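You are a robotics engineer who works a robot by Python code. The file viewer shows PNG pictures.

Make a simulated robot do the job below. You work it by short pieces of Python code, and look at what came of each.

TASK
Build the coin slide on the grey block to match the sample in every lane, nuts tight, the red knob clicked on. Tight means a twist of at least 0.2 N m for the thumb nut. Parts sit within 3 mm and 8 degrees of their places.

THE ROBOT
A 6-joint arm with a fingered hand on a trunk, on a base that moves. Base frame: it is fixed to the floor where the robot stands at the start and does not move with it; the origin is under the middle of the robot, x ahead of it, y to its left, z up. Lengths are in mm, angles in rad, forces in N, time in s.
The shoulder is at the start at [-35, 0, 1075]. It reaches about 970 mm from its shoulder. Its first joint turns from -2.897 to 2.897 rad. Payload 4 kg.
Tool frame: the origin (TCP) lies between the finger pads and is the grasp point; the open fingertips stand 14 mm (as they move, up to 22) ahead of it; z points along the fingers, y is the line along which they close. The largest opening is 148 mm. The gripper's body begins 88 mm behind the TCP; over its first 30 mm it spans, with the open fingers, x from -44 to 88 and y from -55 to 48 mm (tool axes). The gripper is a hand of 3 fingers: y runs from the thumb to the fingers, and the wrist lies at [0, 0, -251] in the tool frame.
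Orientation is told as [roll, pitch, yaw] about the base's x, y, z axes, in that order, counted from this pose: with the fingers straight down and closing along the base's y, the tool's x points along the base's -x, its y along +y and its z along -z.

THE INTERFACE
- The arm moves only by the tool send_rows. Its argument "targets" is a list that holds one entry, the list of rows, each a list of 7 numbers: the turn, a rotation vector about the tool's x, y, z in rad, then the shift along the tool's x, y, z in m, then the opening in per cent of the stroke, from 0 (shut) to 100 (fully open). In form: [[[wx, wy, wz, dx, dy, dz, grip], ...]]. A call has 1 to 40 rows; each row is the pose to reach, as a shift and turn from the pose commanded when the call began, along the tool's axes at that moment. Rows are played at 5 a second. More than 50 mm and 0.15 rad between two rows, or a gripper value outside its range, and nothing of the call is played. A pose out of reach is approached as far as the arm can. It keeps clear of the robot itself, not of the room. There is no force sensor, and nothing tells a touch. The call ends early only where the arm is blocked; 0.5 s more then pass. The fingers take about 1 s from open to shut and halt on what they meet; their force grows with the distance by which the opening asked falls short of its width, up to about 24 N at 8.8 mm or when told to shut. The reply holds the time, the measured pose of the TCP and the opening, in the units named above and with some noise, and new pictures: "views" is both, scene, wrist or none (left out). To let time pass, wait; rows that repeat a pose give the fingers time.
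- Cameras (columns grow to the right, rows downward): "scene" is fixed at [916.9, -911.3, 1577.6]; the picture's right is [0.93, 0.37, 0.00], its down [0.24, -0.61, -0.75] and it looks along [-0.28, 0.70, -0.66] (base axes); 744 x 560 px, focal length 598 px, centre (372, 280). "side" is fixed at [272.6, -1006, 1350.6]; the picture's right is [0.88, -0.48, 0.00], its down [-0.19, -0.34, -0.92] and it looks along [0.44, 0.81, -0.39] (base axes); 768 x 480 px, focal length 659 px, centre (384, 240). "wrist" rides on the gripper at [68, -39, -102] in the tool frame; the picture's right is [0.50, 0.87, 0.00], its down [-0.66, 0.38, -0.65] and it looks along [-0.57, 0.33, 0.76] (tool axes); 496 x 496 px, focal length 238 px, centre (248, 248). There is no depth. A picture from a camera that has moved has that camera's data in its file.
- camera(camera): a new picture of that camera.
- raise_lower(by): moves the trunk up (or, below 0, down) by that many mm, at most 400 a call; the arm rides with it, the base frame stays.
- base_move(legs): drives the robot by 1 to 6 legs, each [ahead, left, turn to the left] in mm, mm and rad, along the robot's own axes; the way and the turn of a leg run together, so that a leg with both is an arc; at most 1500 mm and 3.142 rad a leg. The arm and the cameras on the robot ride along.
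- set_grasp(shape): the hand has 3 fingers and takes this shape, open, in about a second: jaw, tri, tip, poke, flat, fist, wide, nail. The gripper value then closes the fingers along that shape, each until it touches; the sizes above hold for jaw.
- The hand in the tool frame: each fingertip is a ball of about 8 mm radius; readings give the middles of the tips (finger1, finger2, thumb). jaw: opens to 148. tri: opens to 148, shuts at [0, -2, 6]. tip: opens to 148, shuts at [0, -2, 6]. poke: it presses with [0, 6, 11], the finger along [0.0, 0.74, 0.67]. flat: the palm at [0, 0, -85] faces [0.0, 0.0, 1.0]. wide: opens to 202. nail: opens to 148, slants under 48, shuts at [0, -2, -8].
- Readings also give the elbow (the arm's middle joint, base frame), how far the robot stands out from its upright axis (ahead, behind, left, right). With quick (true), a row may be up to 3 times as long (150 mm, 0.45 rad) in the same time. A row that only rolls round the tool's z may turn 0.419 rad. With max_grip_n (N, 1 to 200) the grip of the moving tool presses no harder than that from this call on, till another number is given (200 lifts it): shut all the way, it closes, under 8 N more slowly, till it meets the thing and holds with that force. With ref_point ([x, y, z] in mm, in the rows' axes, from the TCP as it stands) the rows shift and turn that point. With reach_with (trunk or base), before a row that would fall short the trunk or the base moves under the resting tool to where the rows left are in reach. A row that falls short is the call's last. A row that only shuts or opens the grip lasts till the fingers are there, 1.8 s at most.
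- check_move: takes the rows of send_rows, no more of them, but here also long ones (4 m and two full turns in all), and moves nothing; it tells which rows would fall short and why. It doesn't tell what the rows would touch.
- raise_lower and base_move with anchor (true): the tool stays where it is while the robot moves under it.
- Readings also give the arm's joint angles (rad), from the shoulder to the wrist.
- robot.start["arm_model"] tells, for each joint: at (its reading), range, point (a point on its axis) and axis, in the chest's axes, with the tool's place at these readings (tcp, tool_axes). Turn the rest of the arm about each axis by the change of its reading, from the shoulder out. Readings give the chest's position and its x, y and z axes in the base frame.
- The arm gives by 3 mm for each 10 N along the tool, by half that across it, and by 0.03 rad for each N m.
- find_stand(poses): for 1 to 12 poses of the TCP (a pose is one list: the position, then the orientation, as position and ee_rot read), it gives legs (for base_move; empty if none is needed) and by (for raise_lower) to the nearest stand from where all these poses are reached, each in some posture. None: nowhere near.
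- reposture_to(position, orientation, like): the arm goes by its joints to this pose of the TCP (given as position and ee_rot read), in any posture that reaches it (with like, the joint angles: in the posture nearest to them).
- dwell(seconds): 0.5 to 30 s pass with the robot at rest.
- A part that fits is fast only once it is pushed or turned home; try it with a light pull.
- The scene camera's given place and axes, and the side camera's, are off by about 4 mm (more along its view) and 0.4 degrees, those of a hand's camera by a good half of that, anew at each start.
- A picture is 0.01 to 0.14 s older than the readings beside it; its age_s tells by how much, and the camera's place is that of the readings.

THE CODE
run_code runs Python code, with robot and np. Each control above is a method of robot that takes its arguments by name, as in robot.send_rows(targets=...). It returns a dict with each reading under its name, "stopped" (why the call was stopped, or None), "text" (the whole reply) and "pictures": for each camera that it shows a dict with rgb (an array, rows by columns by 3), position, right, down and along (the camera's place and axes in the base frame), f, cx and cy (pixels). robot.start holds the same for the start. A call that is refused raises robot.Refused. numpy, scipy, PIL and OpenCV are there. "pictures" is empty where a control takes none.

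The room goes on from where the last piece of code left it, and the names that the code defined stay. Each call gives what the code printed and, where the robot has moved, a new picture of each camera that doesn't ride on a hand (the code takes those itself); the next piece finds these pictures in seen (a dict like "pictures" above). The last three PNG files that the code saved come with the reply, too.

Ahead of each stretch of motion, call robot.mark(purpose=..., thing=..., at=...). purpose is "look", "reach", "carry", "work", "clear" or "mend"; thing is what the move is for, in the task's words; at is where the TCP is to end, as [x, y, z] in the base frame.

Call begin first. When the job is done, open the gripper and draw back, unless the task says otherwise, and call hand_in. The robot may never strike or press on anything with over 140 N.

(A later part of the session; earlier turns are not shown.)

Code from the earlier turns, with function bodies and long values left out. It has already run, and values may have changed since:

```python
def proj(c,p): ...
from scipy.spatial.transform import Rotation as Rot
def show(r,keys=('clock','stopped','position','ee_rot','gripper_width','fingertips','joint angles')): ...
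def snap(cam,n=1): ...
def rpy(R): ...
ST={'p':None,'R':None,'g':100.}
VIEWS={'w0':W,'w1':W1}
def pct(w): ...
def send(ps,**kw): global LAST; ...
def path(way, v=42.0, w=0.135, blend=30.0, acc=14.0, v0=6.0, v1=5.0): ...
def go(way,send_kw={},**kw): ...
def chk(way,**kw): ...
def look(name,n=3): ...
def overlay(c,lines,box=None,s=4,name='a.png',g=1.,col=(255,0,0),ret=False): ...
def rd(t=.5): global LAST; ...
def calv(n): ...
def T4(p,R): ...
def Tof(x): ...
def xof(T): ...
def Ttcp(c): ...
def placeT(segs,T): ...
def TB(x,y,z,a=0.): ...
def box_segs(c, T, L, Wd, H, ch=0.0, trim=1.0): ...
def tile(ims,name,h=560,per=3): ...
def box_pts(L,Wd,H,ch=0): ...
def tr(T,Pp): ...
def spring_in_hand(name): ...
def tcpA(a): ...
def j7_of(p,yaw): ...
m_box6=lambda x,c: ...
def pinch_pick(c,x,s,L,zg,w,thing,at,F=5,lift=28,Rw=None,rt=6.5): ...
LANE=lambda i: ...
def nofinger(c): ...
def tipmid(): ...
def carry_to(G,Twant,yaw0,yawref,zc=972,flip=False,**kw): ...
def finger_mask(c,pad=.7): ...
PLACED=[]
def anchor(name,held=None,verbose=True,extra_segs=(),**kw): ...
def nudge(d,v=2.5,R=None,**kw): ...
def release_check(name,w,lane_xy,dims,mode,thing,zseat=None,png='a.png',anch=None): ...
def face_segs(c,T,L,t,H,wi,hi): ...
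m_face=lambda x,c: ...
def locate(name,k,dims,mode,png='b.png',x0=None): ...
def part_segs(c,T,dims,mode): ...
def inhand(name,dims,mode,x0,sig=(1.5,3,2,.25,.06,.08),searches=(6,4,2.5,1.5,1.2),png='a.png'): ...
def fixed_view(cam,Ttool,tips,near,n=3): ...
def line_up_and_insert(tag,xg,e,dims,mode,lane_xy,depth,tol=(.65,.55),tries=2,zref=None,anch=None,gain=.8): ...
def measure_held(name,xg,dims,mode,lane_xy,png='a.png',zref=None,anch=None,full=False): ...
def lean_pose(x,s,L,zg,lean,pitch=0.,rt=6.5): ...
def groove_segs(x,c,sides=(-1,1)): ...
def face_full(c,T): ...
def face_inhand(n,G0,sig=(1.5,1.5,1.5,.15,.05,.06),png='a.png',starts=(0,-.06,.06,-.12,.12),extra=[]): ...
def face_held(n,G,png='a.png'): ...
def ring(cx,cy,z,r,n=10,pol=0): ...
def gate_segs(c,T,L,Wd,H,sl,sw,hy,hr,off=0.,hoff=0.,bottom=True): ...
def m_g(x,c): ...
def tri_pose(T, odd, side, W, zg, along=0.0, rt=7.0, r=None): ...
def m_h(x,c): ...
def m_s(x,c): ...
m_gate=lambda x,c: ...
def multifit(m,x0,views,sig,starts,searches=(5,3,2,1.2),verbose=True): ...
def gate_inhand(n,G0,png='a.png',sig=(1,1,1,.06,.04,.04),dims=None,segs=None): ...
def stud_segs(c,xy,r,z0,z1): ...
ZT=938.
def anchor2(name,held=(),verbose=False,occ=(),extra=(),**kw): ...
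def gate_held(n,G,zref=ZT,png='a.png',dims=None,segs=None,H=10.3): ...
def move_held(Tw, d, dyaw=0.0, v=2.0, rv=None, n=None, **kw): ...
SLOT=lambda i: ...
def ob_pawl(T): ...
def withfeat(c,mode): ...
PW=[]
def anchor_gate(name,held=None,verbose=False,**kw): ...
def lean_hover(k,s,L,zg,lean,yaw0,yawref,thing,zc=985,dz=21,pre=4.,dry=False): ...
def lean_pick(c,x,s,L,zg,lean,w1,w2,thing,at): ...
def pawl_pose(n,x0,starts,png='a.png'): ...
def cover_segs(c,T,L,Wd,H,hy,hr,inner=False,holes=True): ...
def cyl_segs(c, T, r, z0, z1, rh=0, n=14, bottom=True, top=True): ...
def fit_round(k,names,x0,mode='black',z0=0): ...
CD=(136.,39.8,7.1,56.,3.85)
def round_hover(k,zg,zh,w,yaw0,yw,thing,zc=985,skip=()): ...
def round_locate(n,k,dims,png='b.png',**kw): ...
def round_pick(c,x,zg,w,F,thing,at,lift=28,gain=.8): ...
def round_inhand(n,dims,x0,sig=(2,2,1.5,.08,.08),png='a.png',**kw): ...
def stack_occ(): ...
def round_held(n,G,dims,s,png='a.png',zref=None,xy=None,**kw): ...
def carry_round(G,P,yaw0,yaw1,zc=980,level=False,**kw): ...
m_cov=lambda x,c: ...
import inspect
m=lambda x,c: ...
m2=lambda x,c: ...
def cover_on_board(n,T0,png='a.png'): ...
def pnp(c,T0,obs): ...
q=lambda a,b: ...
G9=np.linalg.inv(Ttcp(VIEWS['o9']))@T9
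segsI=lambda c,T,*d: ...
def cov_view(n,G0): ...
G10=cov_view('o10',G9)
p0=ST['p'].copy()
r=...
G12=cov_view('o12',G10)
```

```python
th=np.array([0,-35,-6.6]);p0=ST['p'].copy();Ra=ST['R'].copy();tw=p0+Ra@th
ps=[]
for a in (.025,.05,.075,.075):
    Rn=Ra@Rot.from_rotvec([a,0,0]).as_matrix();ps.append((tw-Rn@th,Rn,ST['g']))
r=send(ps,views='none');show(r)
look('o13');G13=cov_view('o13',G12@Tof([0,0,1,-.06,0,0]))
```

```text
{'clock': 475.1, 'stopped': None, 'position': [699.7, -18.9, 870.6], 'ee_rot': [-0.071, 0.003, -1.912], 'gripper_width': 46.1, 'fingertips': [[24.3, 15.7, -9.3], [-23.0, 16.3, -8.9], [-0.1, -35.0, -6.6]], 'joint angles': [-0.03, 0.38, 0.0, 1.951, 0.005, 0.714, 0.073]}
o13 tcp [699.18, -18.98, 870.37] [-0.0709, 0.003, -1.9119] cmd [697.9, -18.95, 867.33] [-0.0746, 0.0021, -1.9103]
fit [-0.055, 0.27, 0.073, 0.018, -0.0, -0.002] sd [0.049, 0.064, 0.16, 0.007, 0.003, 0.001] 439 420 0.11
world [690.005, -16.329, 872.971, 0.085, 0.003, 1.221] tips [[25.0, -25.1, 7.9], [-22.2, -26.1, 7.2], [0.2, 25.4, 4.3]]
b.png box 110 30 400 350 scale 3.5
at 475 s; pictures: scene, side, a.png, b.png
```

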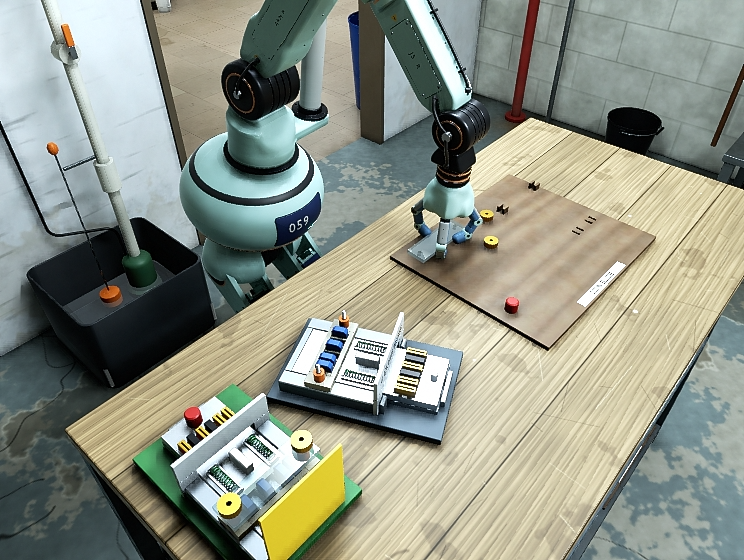

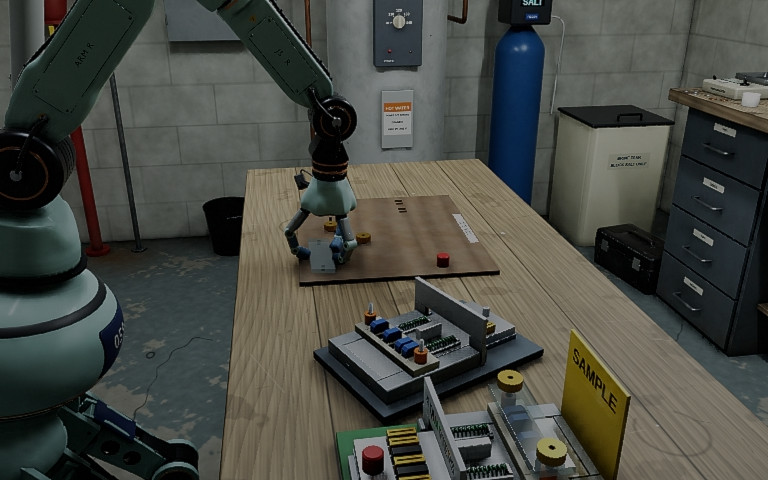

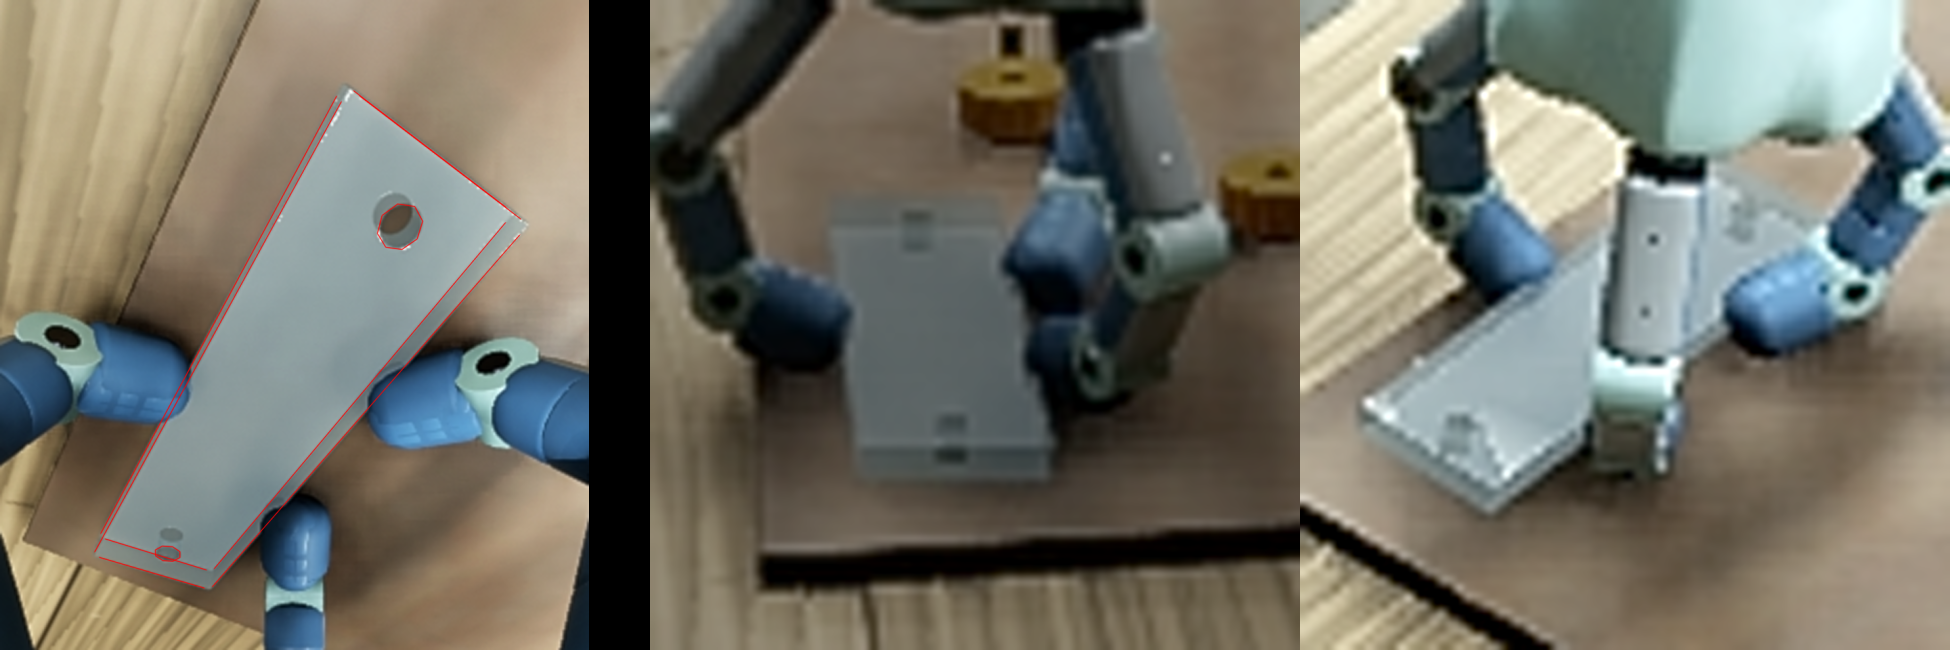

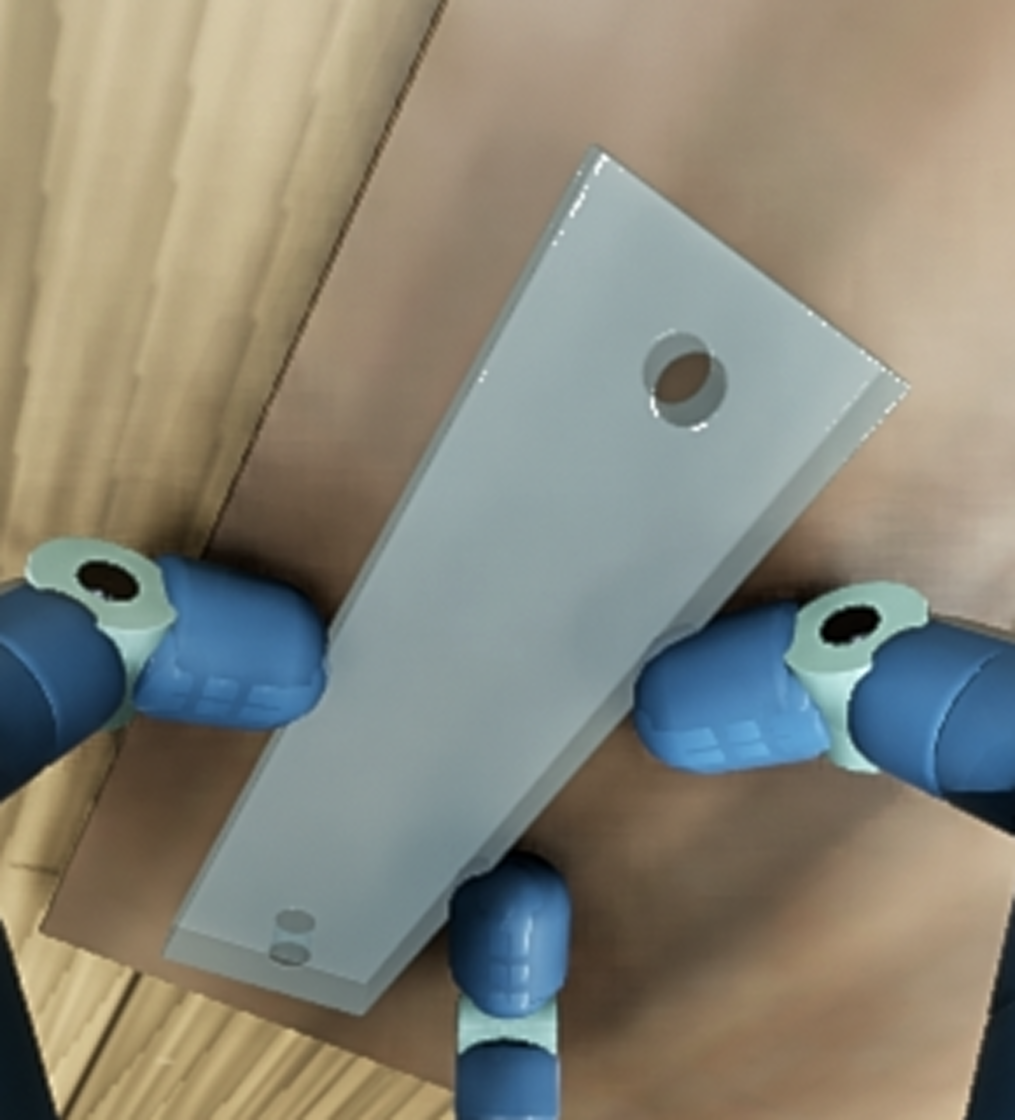

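```python
robot.mark(purpose='carry',thing='clear cover',at=TB(0,0,925)[:3,3].round(1).tolist())
r=send([(ST['p']+[0,0,z],ST['R'],ST['g']) for z in (1,2,3,4,5,6.5,8.5,11,14)],views='none');show(r)
look('o14');G14=cov_view('o14',G13)
```

```text
{'clock': 477.4, 'stopped': None, 'position': [697.4, -19.6, 880.8], 'ee_rot': [-0.077, 0.004, -1.909], 'gripper_width': 45.7, 'fingertips': [[24.6, 17.0, -7.7], [-24.5, 17.5, -7.5], [0.5, -33.9, -7.3]], 'joint angles': [-0.028, 0.36, 0.0, 1.943, 0.005, 0.747, 0.072]}
o14 tcp [698.02, -18.25, 881.55] [-0.0759, 0.0025, -1.9112] cmd [697.9, -18.95, 881.33] [-0.0746, 0.0021, -1.9103]
fit [0.425, -0.81, -2.874, 0.134, 0.002, 0.014] sd [0.052, 0.078, 0.195, 0.005, 0.003, 0.001] 552 528 0.14
world [689.512, -15.404, 881.256, 0.225, 0.004, 1.236] tips [[24.6, -24.4, 12.6], [-24.5, -24.8, 12.1], [0.7, 25.9, 4.5]]
b.png box 110 30 400 350 scale 3.5
at 477 s; pictures: scene, side, a.png, b.png
```

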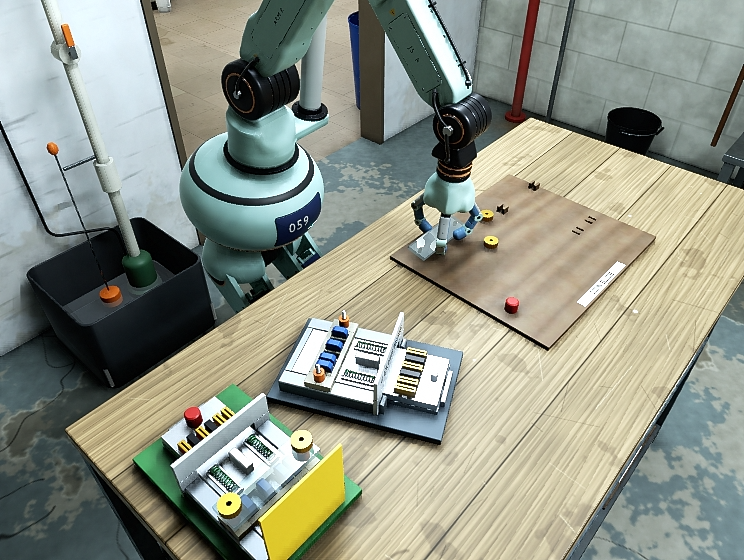

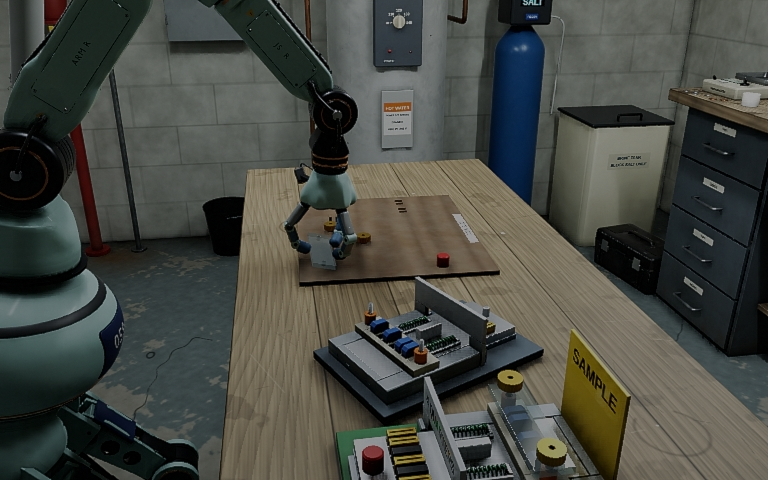

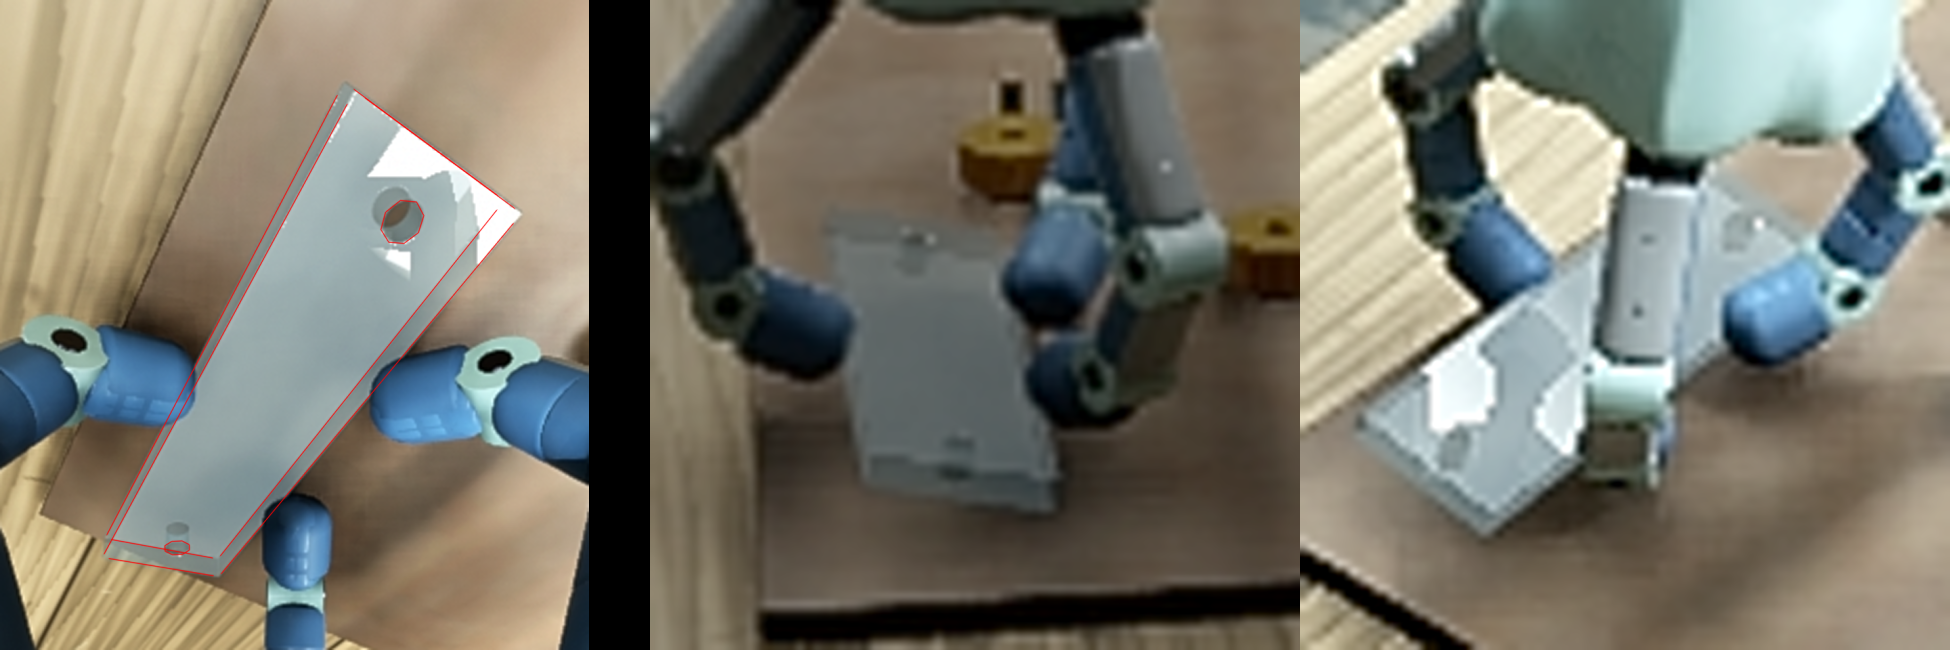

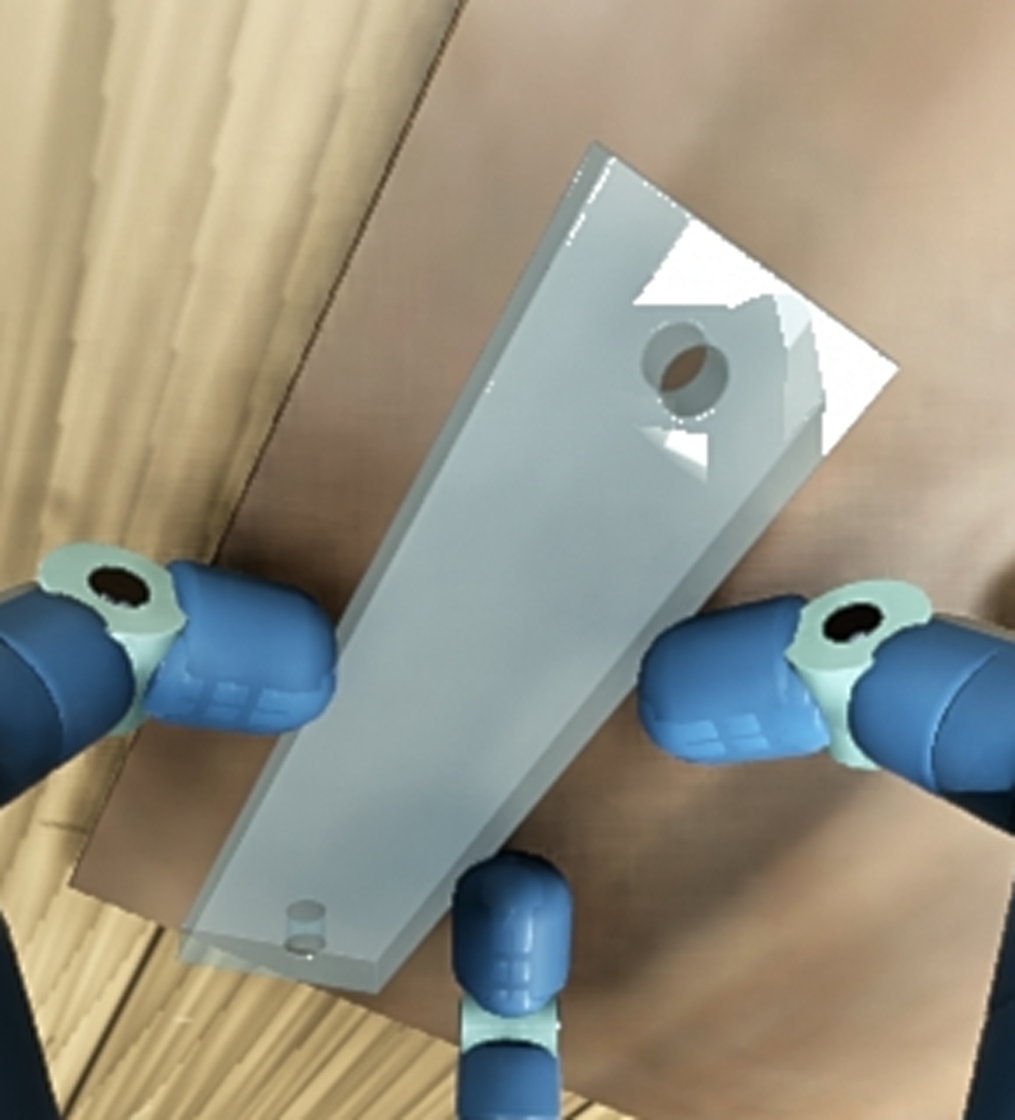

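```python
show(rd(3.))
look('o15');G15=cov_view('o15',G14)
print(xof(np.linalg.inv(G14)@G15).round(3).tolist())
```

```text
{'clock': 480.4, 'stopped': None, 'position': [697.3, -19.5, 880.7], 'ee_rot': [-0.077, 0.004, -1.909], 'gripper_width': 45.9, 'fingertips': [[24.6, 17.0, -7.7], [-24.5, 17.5, -7.5], [0.5, -33.9, -7.3]], 'joint angles': [-0.028, 0.36, 0.0, 1.943, 0.005, 0.747, 0.072]}
o15 tcp [697.88, -18.23, 881.43] [-0.0763, 0.0025, -1.9112] cmd [697.9, -18.95, 881.33] [-0.0746, 0.0021, -1.9103]
fit [0.068, -0.116, 0.053, -0.001, -0.003, -0.002] sd [0.053, 0.102, 0.185, 0.005, 0.003, 0.002] 550 528 0.14
world [689.509, -15.366, 881.173, 0.224, 0.002, 1.233] tips [[24.6, -24.3, 12.5], [-24.5, -24.7, 12.1], [0.6, 26.0, 4.5]]
b.png box 110 30 400 350 scale 3.5
[0.068, -0.116, 0.053, -0.001, -0.003, -0.002]
at 480 s; pictures: scene, side, a.png, b.png
```

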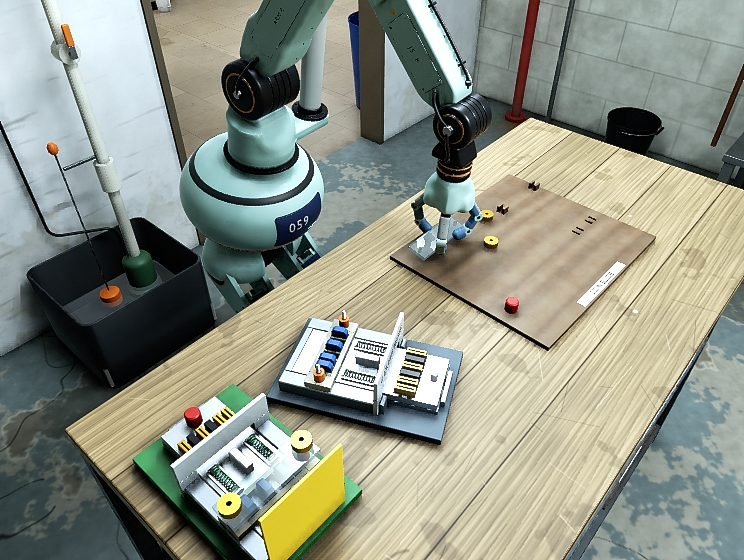

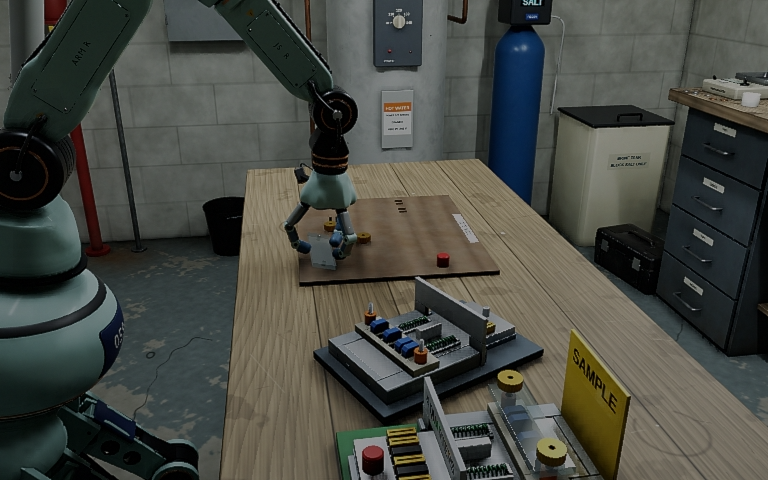

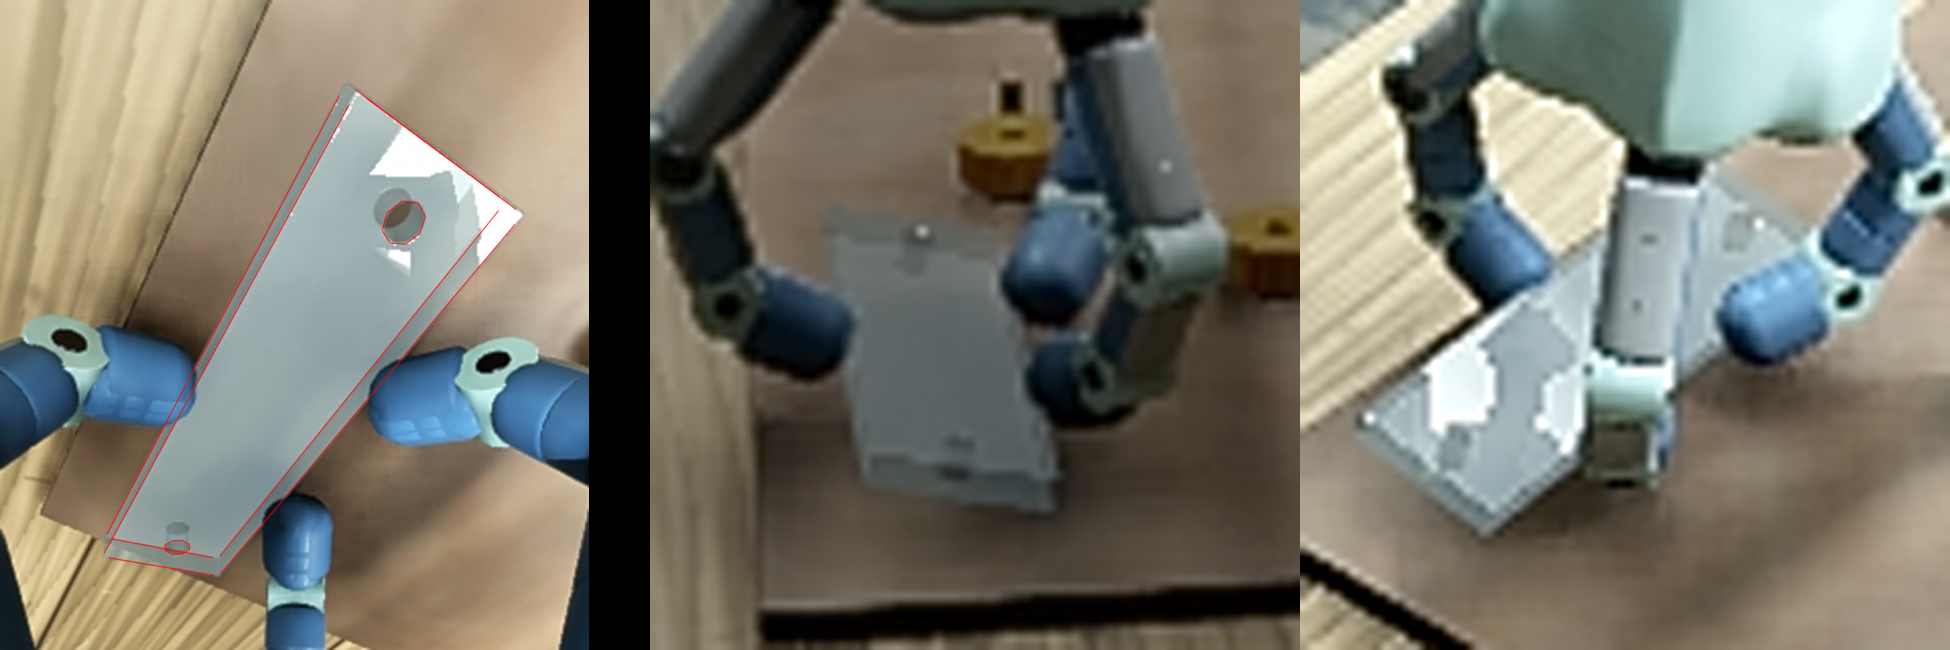

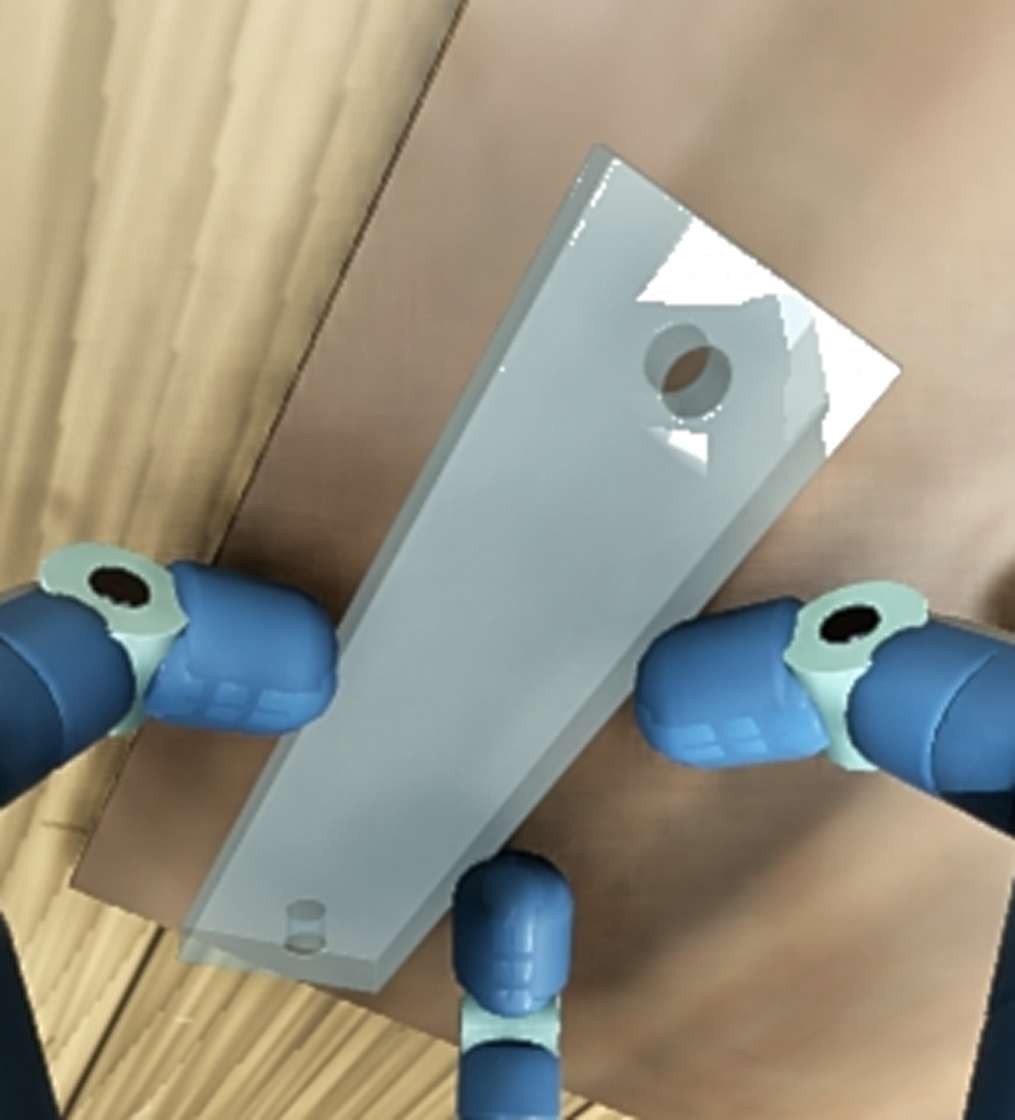

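```python
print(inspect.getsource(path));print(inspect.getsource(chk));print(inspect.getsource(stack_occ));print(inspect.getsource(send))
print([(xof(np.linalg.inv(TB(0,0,0))@T).round(1).tolist(),np.round(d,1).tolist()) for T,d in PLACED])
print(PW)
GC=G15.copy()
Tt=TB(0,0,ZT+4,np.pi/2)@np.linalg.inv(GC);print(xof(Tt),rpy(Tt[:3,:3]))
Tnow=T4(ST['R'],ST['p']) if True else None
print(Tnow)
```

```text
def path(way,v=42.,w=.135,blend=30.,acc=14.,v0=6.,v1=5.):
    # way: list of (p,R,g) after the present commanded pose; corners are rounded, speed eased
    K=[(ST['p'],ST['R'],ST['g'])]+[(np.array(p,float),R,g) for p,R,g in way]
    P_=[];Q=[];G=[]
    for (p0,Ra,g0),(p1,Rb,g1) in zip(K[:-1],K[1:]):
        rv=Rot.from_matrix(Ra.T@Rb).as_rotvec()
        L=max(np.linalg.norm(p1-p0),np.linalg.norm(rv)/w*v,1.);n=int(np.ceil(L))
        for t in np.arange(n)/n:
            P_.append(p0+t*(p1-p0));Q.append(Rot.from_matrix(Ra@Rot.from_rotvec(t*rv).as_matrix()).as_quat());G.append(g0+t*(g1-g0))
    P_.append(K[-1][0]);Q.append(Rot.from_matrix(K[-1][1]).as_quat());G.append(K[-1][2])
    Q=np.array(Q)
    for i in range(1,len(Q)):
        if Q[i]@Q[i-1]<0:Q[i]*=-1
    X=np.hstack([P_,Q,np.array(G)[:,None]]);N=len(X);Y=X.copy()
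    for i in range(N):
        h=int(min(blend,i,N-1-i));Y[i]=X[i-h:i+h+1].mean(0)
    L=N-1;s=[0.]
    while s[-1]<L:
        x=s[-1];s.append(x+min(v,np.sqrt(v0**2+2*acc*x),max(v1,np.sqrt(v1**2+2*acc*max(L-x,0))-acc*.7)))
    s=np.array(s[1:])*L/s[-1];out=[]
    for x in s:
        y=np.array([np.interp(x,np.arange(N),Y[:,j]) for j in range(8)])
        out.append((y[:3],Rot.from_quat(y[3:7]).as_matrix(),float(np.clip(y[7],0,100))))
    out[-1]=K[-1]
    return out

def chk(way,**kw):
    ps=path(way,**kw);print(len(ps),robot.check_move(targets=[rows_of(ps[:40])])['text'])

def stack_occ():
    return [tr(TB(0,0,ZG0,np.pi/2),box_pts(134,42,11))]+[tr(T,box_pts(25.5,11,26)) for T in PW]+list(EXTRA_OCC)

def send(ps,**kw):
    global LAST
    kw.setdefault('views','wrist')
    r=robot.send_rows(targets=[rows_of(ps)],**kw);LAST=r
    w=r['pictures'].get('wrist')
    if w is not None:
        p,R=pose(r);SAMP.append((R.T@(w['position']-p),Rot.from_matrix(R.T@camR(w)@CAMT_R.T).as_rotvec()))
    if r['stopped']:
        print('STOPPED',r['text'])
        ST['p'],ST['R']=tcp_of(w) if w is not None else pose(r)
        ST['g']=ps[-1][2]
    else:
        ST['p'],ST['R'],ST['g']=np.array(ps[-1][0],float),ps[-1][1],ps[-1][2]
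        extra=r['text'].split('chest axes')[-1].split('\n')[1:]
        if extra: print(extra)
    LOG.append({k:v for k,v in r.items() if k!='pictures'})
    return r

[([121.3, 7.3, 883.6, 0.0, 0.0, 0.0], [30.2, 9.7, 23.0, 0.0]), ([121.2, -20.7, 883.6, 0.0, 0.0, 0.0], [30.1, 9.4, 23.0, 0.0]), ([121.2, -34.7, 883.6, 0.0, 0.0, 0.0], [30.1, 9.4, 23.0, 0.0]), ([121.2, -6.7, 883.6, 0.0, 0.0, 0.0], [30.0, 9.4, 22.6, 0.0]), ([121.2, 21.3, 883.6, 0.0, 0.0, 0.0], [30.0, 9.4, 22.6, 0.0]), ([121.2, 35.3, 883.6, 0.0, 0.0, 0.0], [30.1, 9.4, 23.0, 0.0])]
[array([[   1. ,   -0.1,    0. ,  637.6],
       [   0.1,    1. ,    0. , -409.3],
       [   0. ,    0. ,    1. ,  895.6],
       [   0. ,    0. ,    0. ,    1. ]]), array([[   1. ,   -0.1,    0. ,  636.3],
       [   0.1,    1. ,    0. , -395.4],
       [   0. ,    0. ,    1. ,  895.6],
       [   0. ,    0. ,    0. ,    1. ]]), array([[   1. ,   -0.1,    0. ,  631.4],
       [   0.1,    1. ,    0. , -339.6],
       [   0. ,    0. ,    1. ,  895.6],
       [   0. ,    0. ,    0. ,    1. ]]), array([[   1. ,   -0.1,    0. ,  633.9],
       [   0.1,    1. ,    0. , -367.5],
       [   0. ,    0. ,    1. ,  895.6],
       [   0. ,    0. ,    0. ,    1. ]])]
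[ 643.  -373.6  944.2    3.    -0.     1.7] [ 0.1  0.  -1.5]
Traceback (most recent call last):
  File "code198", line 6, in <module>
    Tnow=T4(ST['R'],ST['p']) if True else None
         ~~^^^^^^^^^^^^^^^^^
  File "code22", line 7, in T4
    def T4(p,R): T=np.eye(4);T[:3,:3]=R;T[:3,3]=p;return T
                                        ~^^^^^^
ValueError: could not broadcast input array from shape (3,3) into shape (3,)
at 480 s; pictures: none, as the robot has not moved
```

```python
robot.mark(purpose='carry',thing='clear cover',at=(TB(0,0,922,np.pi/2)@np.linalg.inv(GC))[:3,3].round(1).tolist())
Tn=T4(ST['p'],ST['R'])@GC;xn=xof(Tn)
A=Tof([xn[0]-3,xn[1]-15,962,0,0,xn[5]+.05])@np.linalg.inv(GC);B=TB(0,0,964,np.pi/2)@np.linalg.inv(GC);C=TB(0,0,ZT+4.5,np.pi/2)@np.linalg.inv(GC)
way=[(T[:3,3],T[:3,:3],ST['g']) for T in (A,B,C)]
chk(way,v=32,acc=7,blend=22,v0=3,v1=3)
r=go(way,v=32,acc=7,blend=22,v0=3,v1=3,send_kw=dict(views='none'));show(r)
look('o16');G16=gate_inhand('o16',GC,png='b.png',sig=(2,2,2,.08,.04,.04),dims=CD,segs=segsI)
print(xof(np.linalg.inv(GC)@G16).round(3).tolist())
def cover_held(n,G,zref=ZT,png='a.png'):
    Tw0=Ttcp(VIEWS[n])@G
    a=anchor2(n,held=[tr(Tw0,box_pts(139,43,9)-[0,0,1])],verbose=True,occ=stack_occ());Tw=tcpA(a)@G;Ti=np.linalg.inv(TB(0,0,zref))
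    holes=tr(Ti@Tw,[[-56,0,0],[56,0,0]]);holes=holes[np.argsort(holes[:,1])]-[[0,-56,0],[0,56,0]];print('holes off the studs (-y,+y)',holes.round(2).tolist(),'pose',xof(Ti@Tw).round(3).tolist())
    sg=lambda k:[[P,Q] for P,Q,p in cover_segs(k,Tw,*CD) if p is not None]
    st=[[P,Q] for s in (-1,1) for P,Q,p in placeT(ring(0,s*56,ZT,2.6,10),TB(0,0,0))]
    u,v=proj(a,TB(0,56,Tw[2,3]+3)[:3,3])
    ims=[overlay(a,sg(a)+[[P,Q] for P,Q,p in a['segs']],box=(0,0,496,430),s=1.7,ret=True,g=.9),overlay(a,st+[[P,Q] for P,Q,p in placeT(ring(56,0,0,3.7,10)+ring(-56,0,0,3.7,10),Tw)],box=(u-24,v-24,u+24,v+24),s=16,ret=True,g=1.)]
    for k in ('side','scene'):
        k=calv(snap(k,3));u,v=proj(k,Tw[:3,3]);ims.append(overlay(k,[[P,Q] for P,Q,p in box_segs(k,Tw,136,40,7.1) if p is not None],box=(u-55,v-45,u+55,v+55),s=7,ret=True,g=.9))
    if png: tile(ims,png,h=720,per=2)
    return holes,Tw,a
holes,Tw,a=cover_held('o16',G16)
```

```text
20 every row is in reach
fingertips at the last pose, as now bent (base frame): [[656.0, -348.0, 955.0], [660.0, -397.0, 955.0], [608.0, -376.0, 947.0]]
{'clock': 484.6, 'stopped': None, 'position': [643.7, -372.5, 945.1], 'ee_rot': [0.141, 0.007, -1.486], 'gripper_width': 45.5, 'fingertips': [[24.6, 17.0, -7.7], [-24.4, 16.7, -8.4], [0.5, -33.9, -7.3]], 'joint angles': [0.682, 0.56, 0.0, 1.419, 0.279, 0.984, -1.199]}
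o16 tcp [641.83, -373.05, 944.26] [0.1426, 0.0052, -1.4876] cmd [643.03, -373.64, 944.72] [0.1477, 0.0048, -1.4851]
fit [0.134, 0.382, 0.861, 0.023, -0.012, 0.004] sd [0.053, 0.113, 0.202, 0.005, 0.003, 0.002] 537 466 0.18
world [632.895, -373.738, 942.949, 0.028, -0.012, 1.66] tips [[24.5, -24.5, 11.9], [-24.5, -23.8, 12.8], [0.6, 25.7, 3.0]]
b.png box 60 40 440 400 scale 2.4
[0.134, 0.382, 0.861, 0.023, -0.012, 0.004]
fit [0.243, -0.119, -0.625, -0.001, -0.0, -0.001] sd [0.209, 0.208, 0.32, 0.001, 0.001, 0.001] n 330 med px 0.16
holes off the studs (-y,+y) [[-1.58, 1.16, 4.71], [-1.87, 1.15, 6.24]] pose [-1.727, 1.152, 5.476, 0.028, -0.014, 1.573]
at 485 s; pictures: scene, side, b.png, a.png
```

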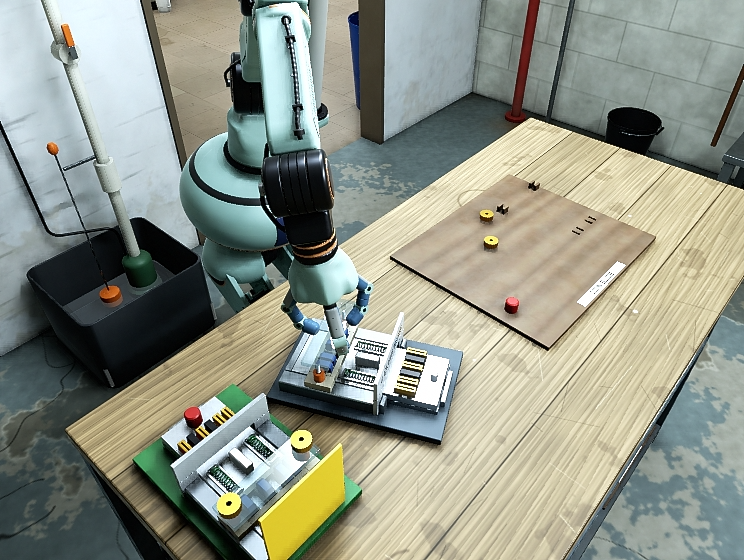

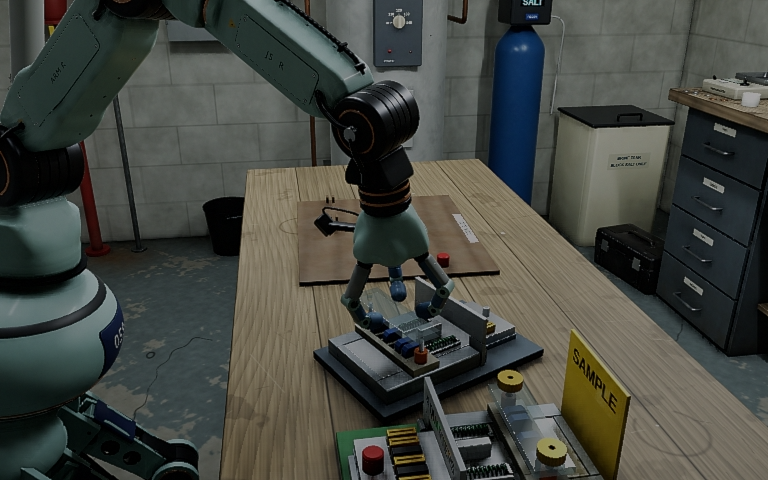

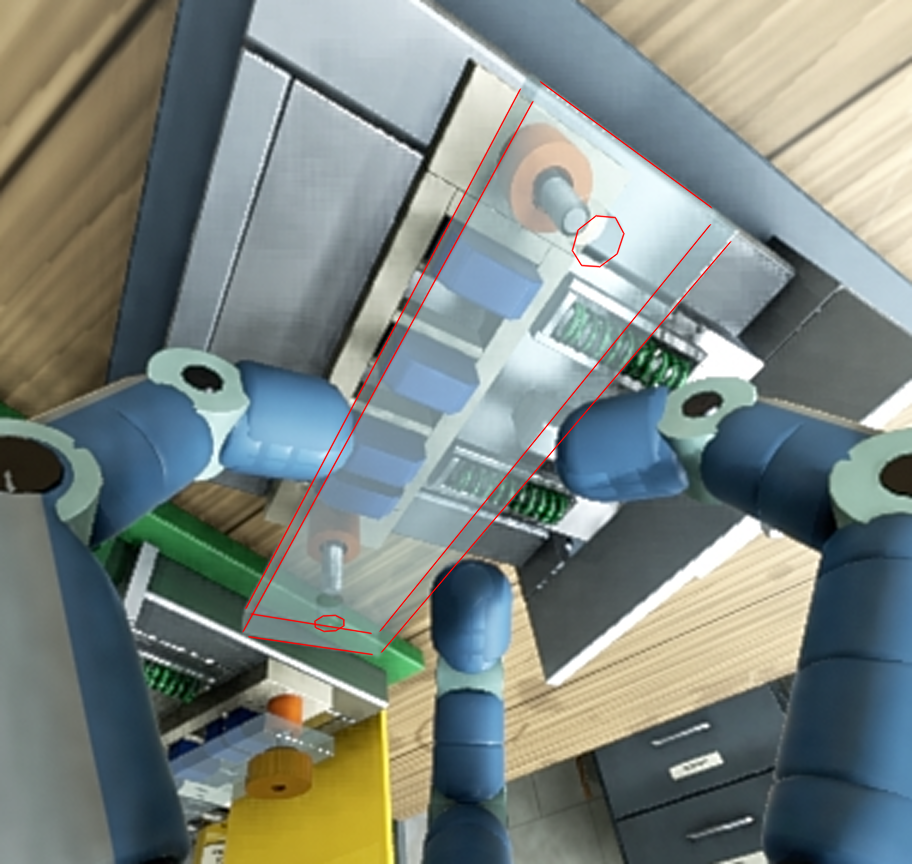

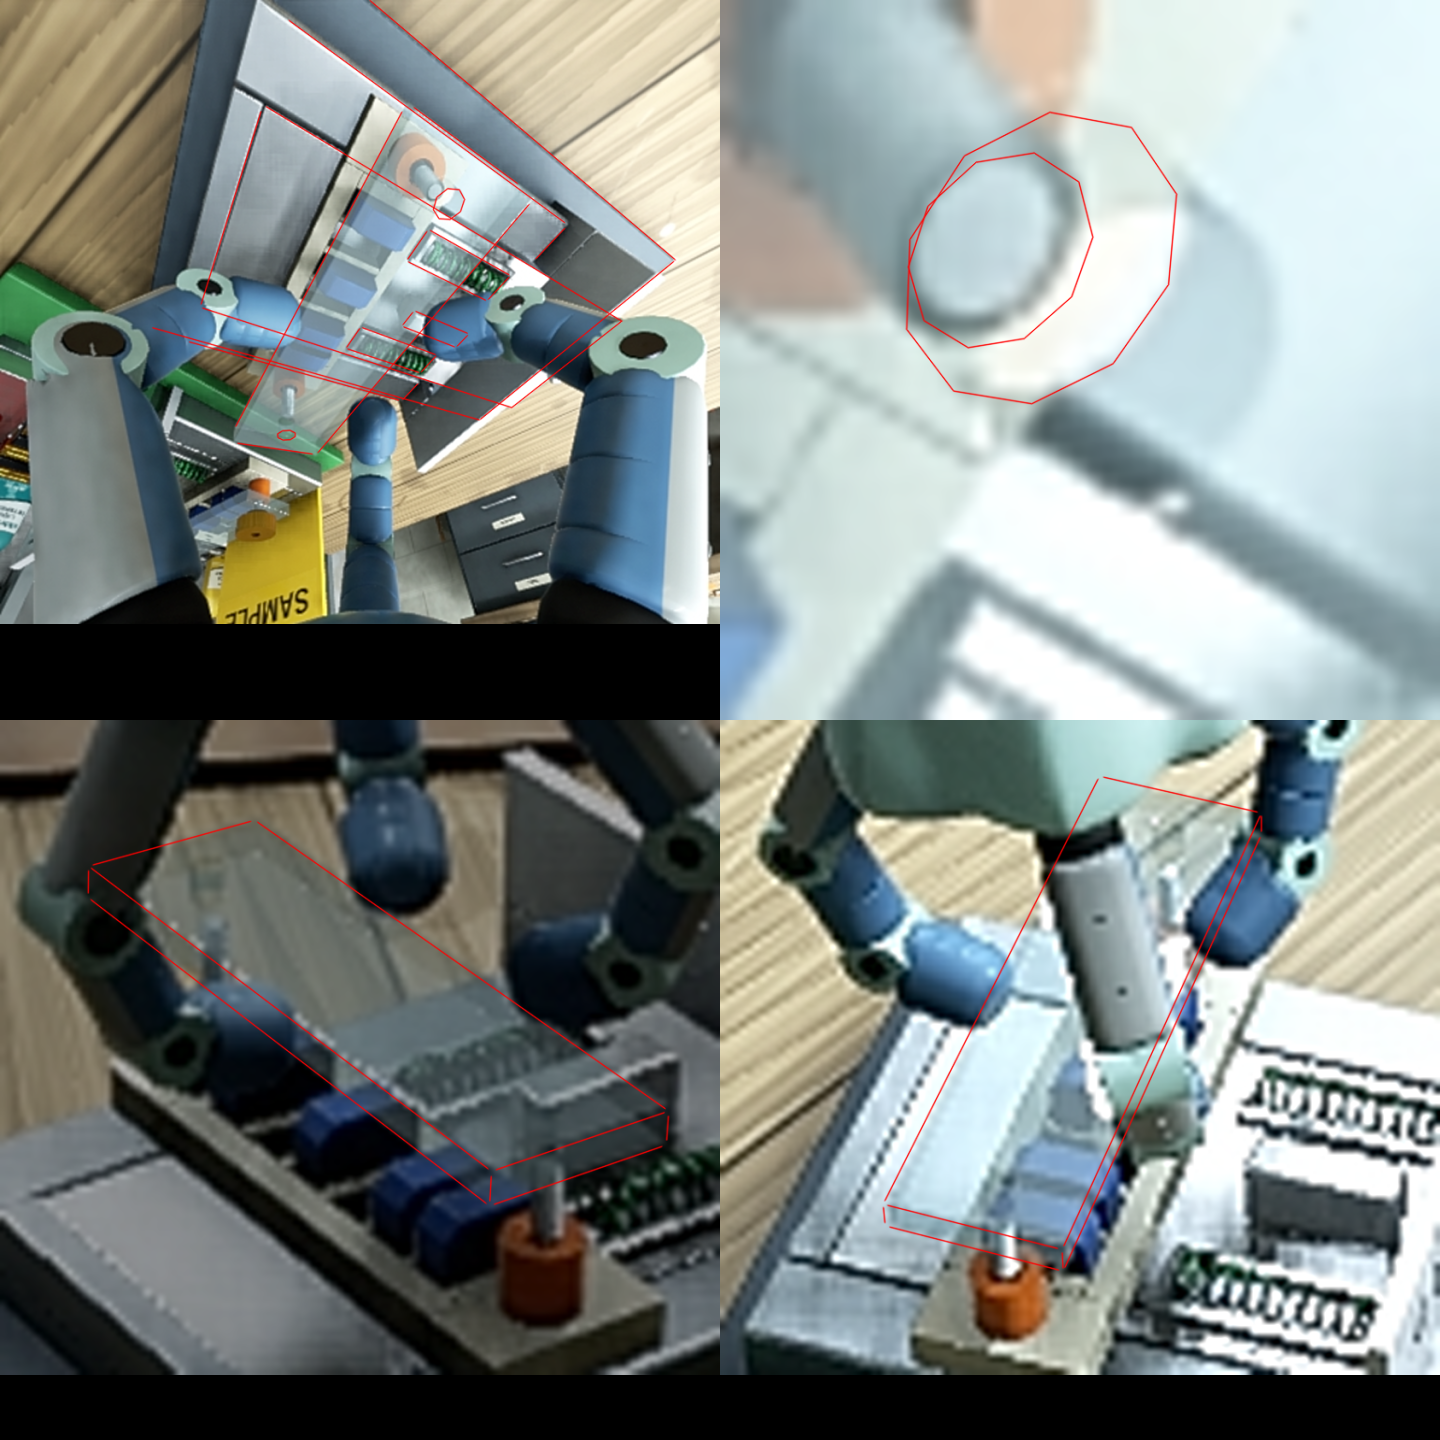

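```python
Gm=GC@Tof(xof(np.linalg.inv(GC)@G16)*.5)
Tw=tcpA(a)@Gm;xx=xof(np.linalg.inv(TB(0,0,ZT))@Tw);print(xx.round(3).tolist())
r=move_held(Tw,[-xx[0],-xx[1],1.5-xx[2]],0.,v=1.5,views='none');show(r)
look('o17');G17=gate_inhand('o17',Gm,png=None,sig=(.7,.7,.7,.02,.01,.02),dims=CD,segs=segsI)
print(xof(np.linalg.inv(GC)@G17).round(3).tolist())
holes,Tw,a=cover_held('o17',G17)
```

```text
[-1.539, 1.086, 5.044, 0.017, -0.008, 1.571]
{'clock': 485.5, 'stopped': None, 'position': [642.7, -374.2, 943.0], 'ee_rot': [0.141, 0.007, -1.486], 'gripper_width': 45.5, 'fingertips': [[24.6, 17.0, -7.7], [-24.4, 16.7, -8.4], [0.5, -33.9, -7.3]], 'joint angles': [0.681, 0.565, 0.0, 1.417, 0.279, 0.979, -1.197]}
o17 tcp [642.15, -372.82, 941.99] [0.142, 0.0057, -1.4879] cmd [644.66, -374.58, 941.17] [0.1477, 0.0048, -1.4851]
fit [-0.024, 0.09, 0.234, 0.007, -0.004, 0.001] sd [0.054, 0.107, 0.187, 0.005, 0.003, 0.002] 532 468 0.2
world [633.327, -373.591, 940.493, 0.024, -0.011, 1.659] tips [[24.6, -24.4, 12.0], [-24.4, -23.8, 12.9], [0.7, 25.8, 3.3]]
[0.041, 0.278, 0.666, 0.018, -0.01, 0.003]
fit [-0.714, 0.617, -0.317, -0.001, 0.0, -0.001] sd [0.204, 0.203, 0.295, 0.001, 0.001, 0.001] n 334 med px 0.14
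holes off the studs (-y,+y) [[-0.32, 0.38, 2.14], [-0.44, 0.37, 3.4]] pose [-0.379, 0.376, 2.769, 0.024, -0.011, 1.572]
at 486 s; pictures: scene, side, a.png
```

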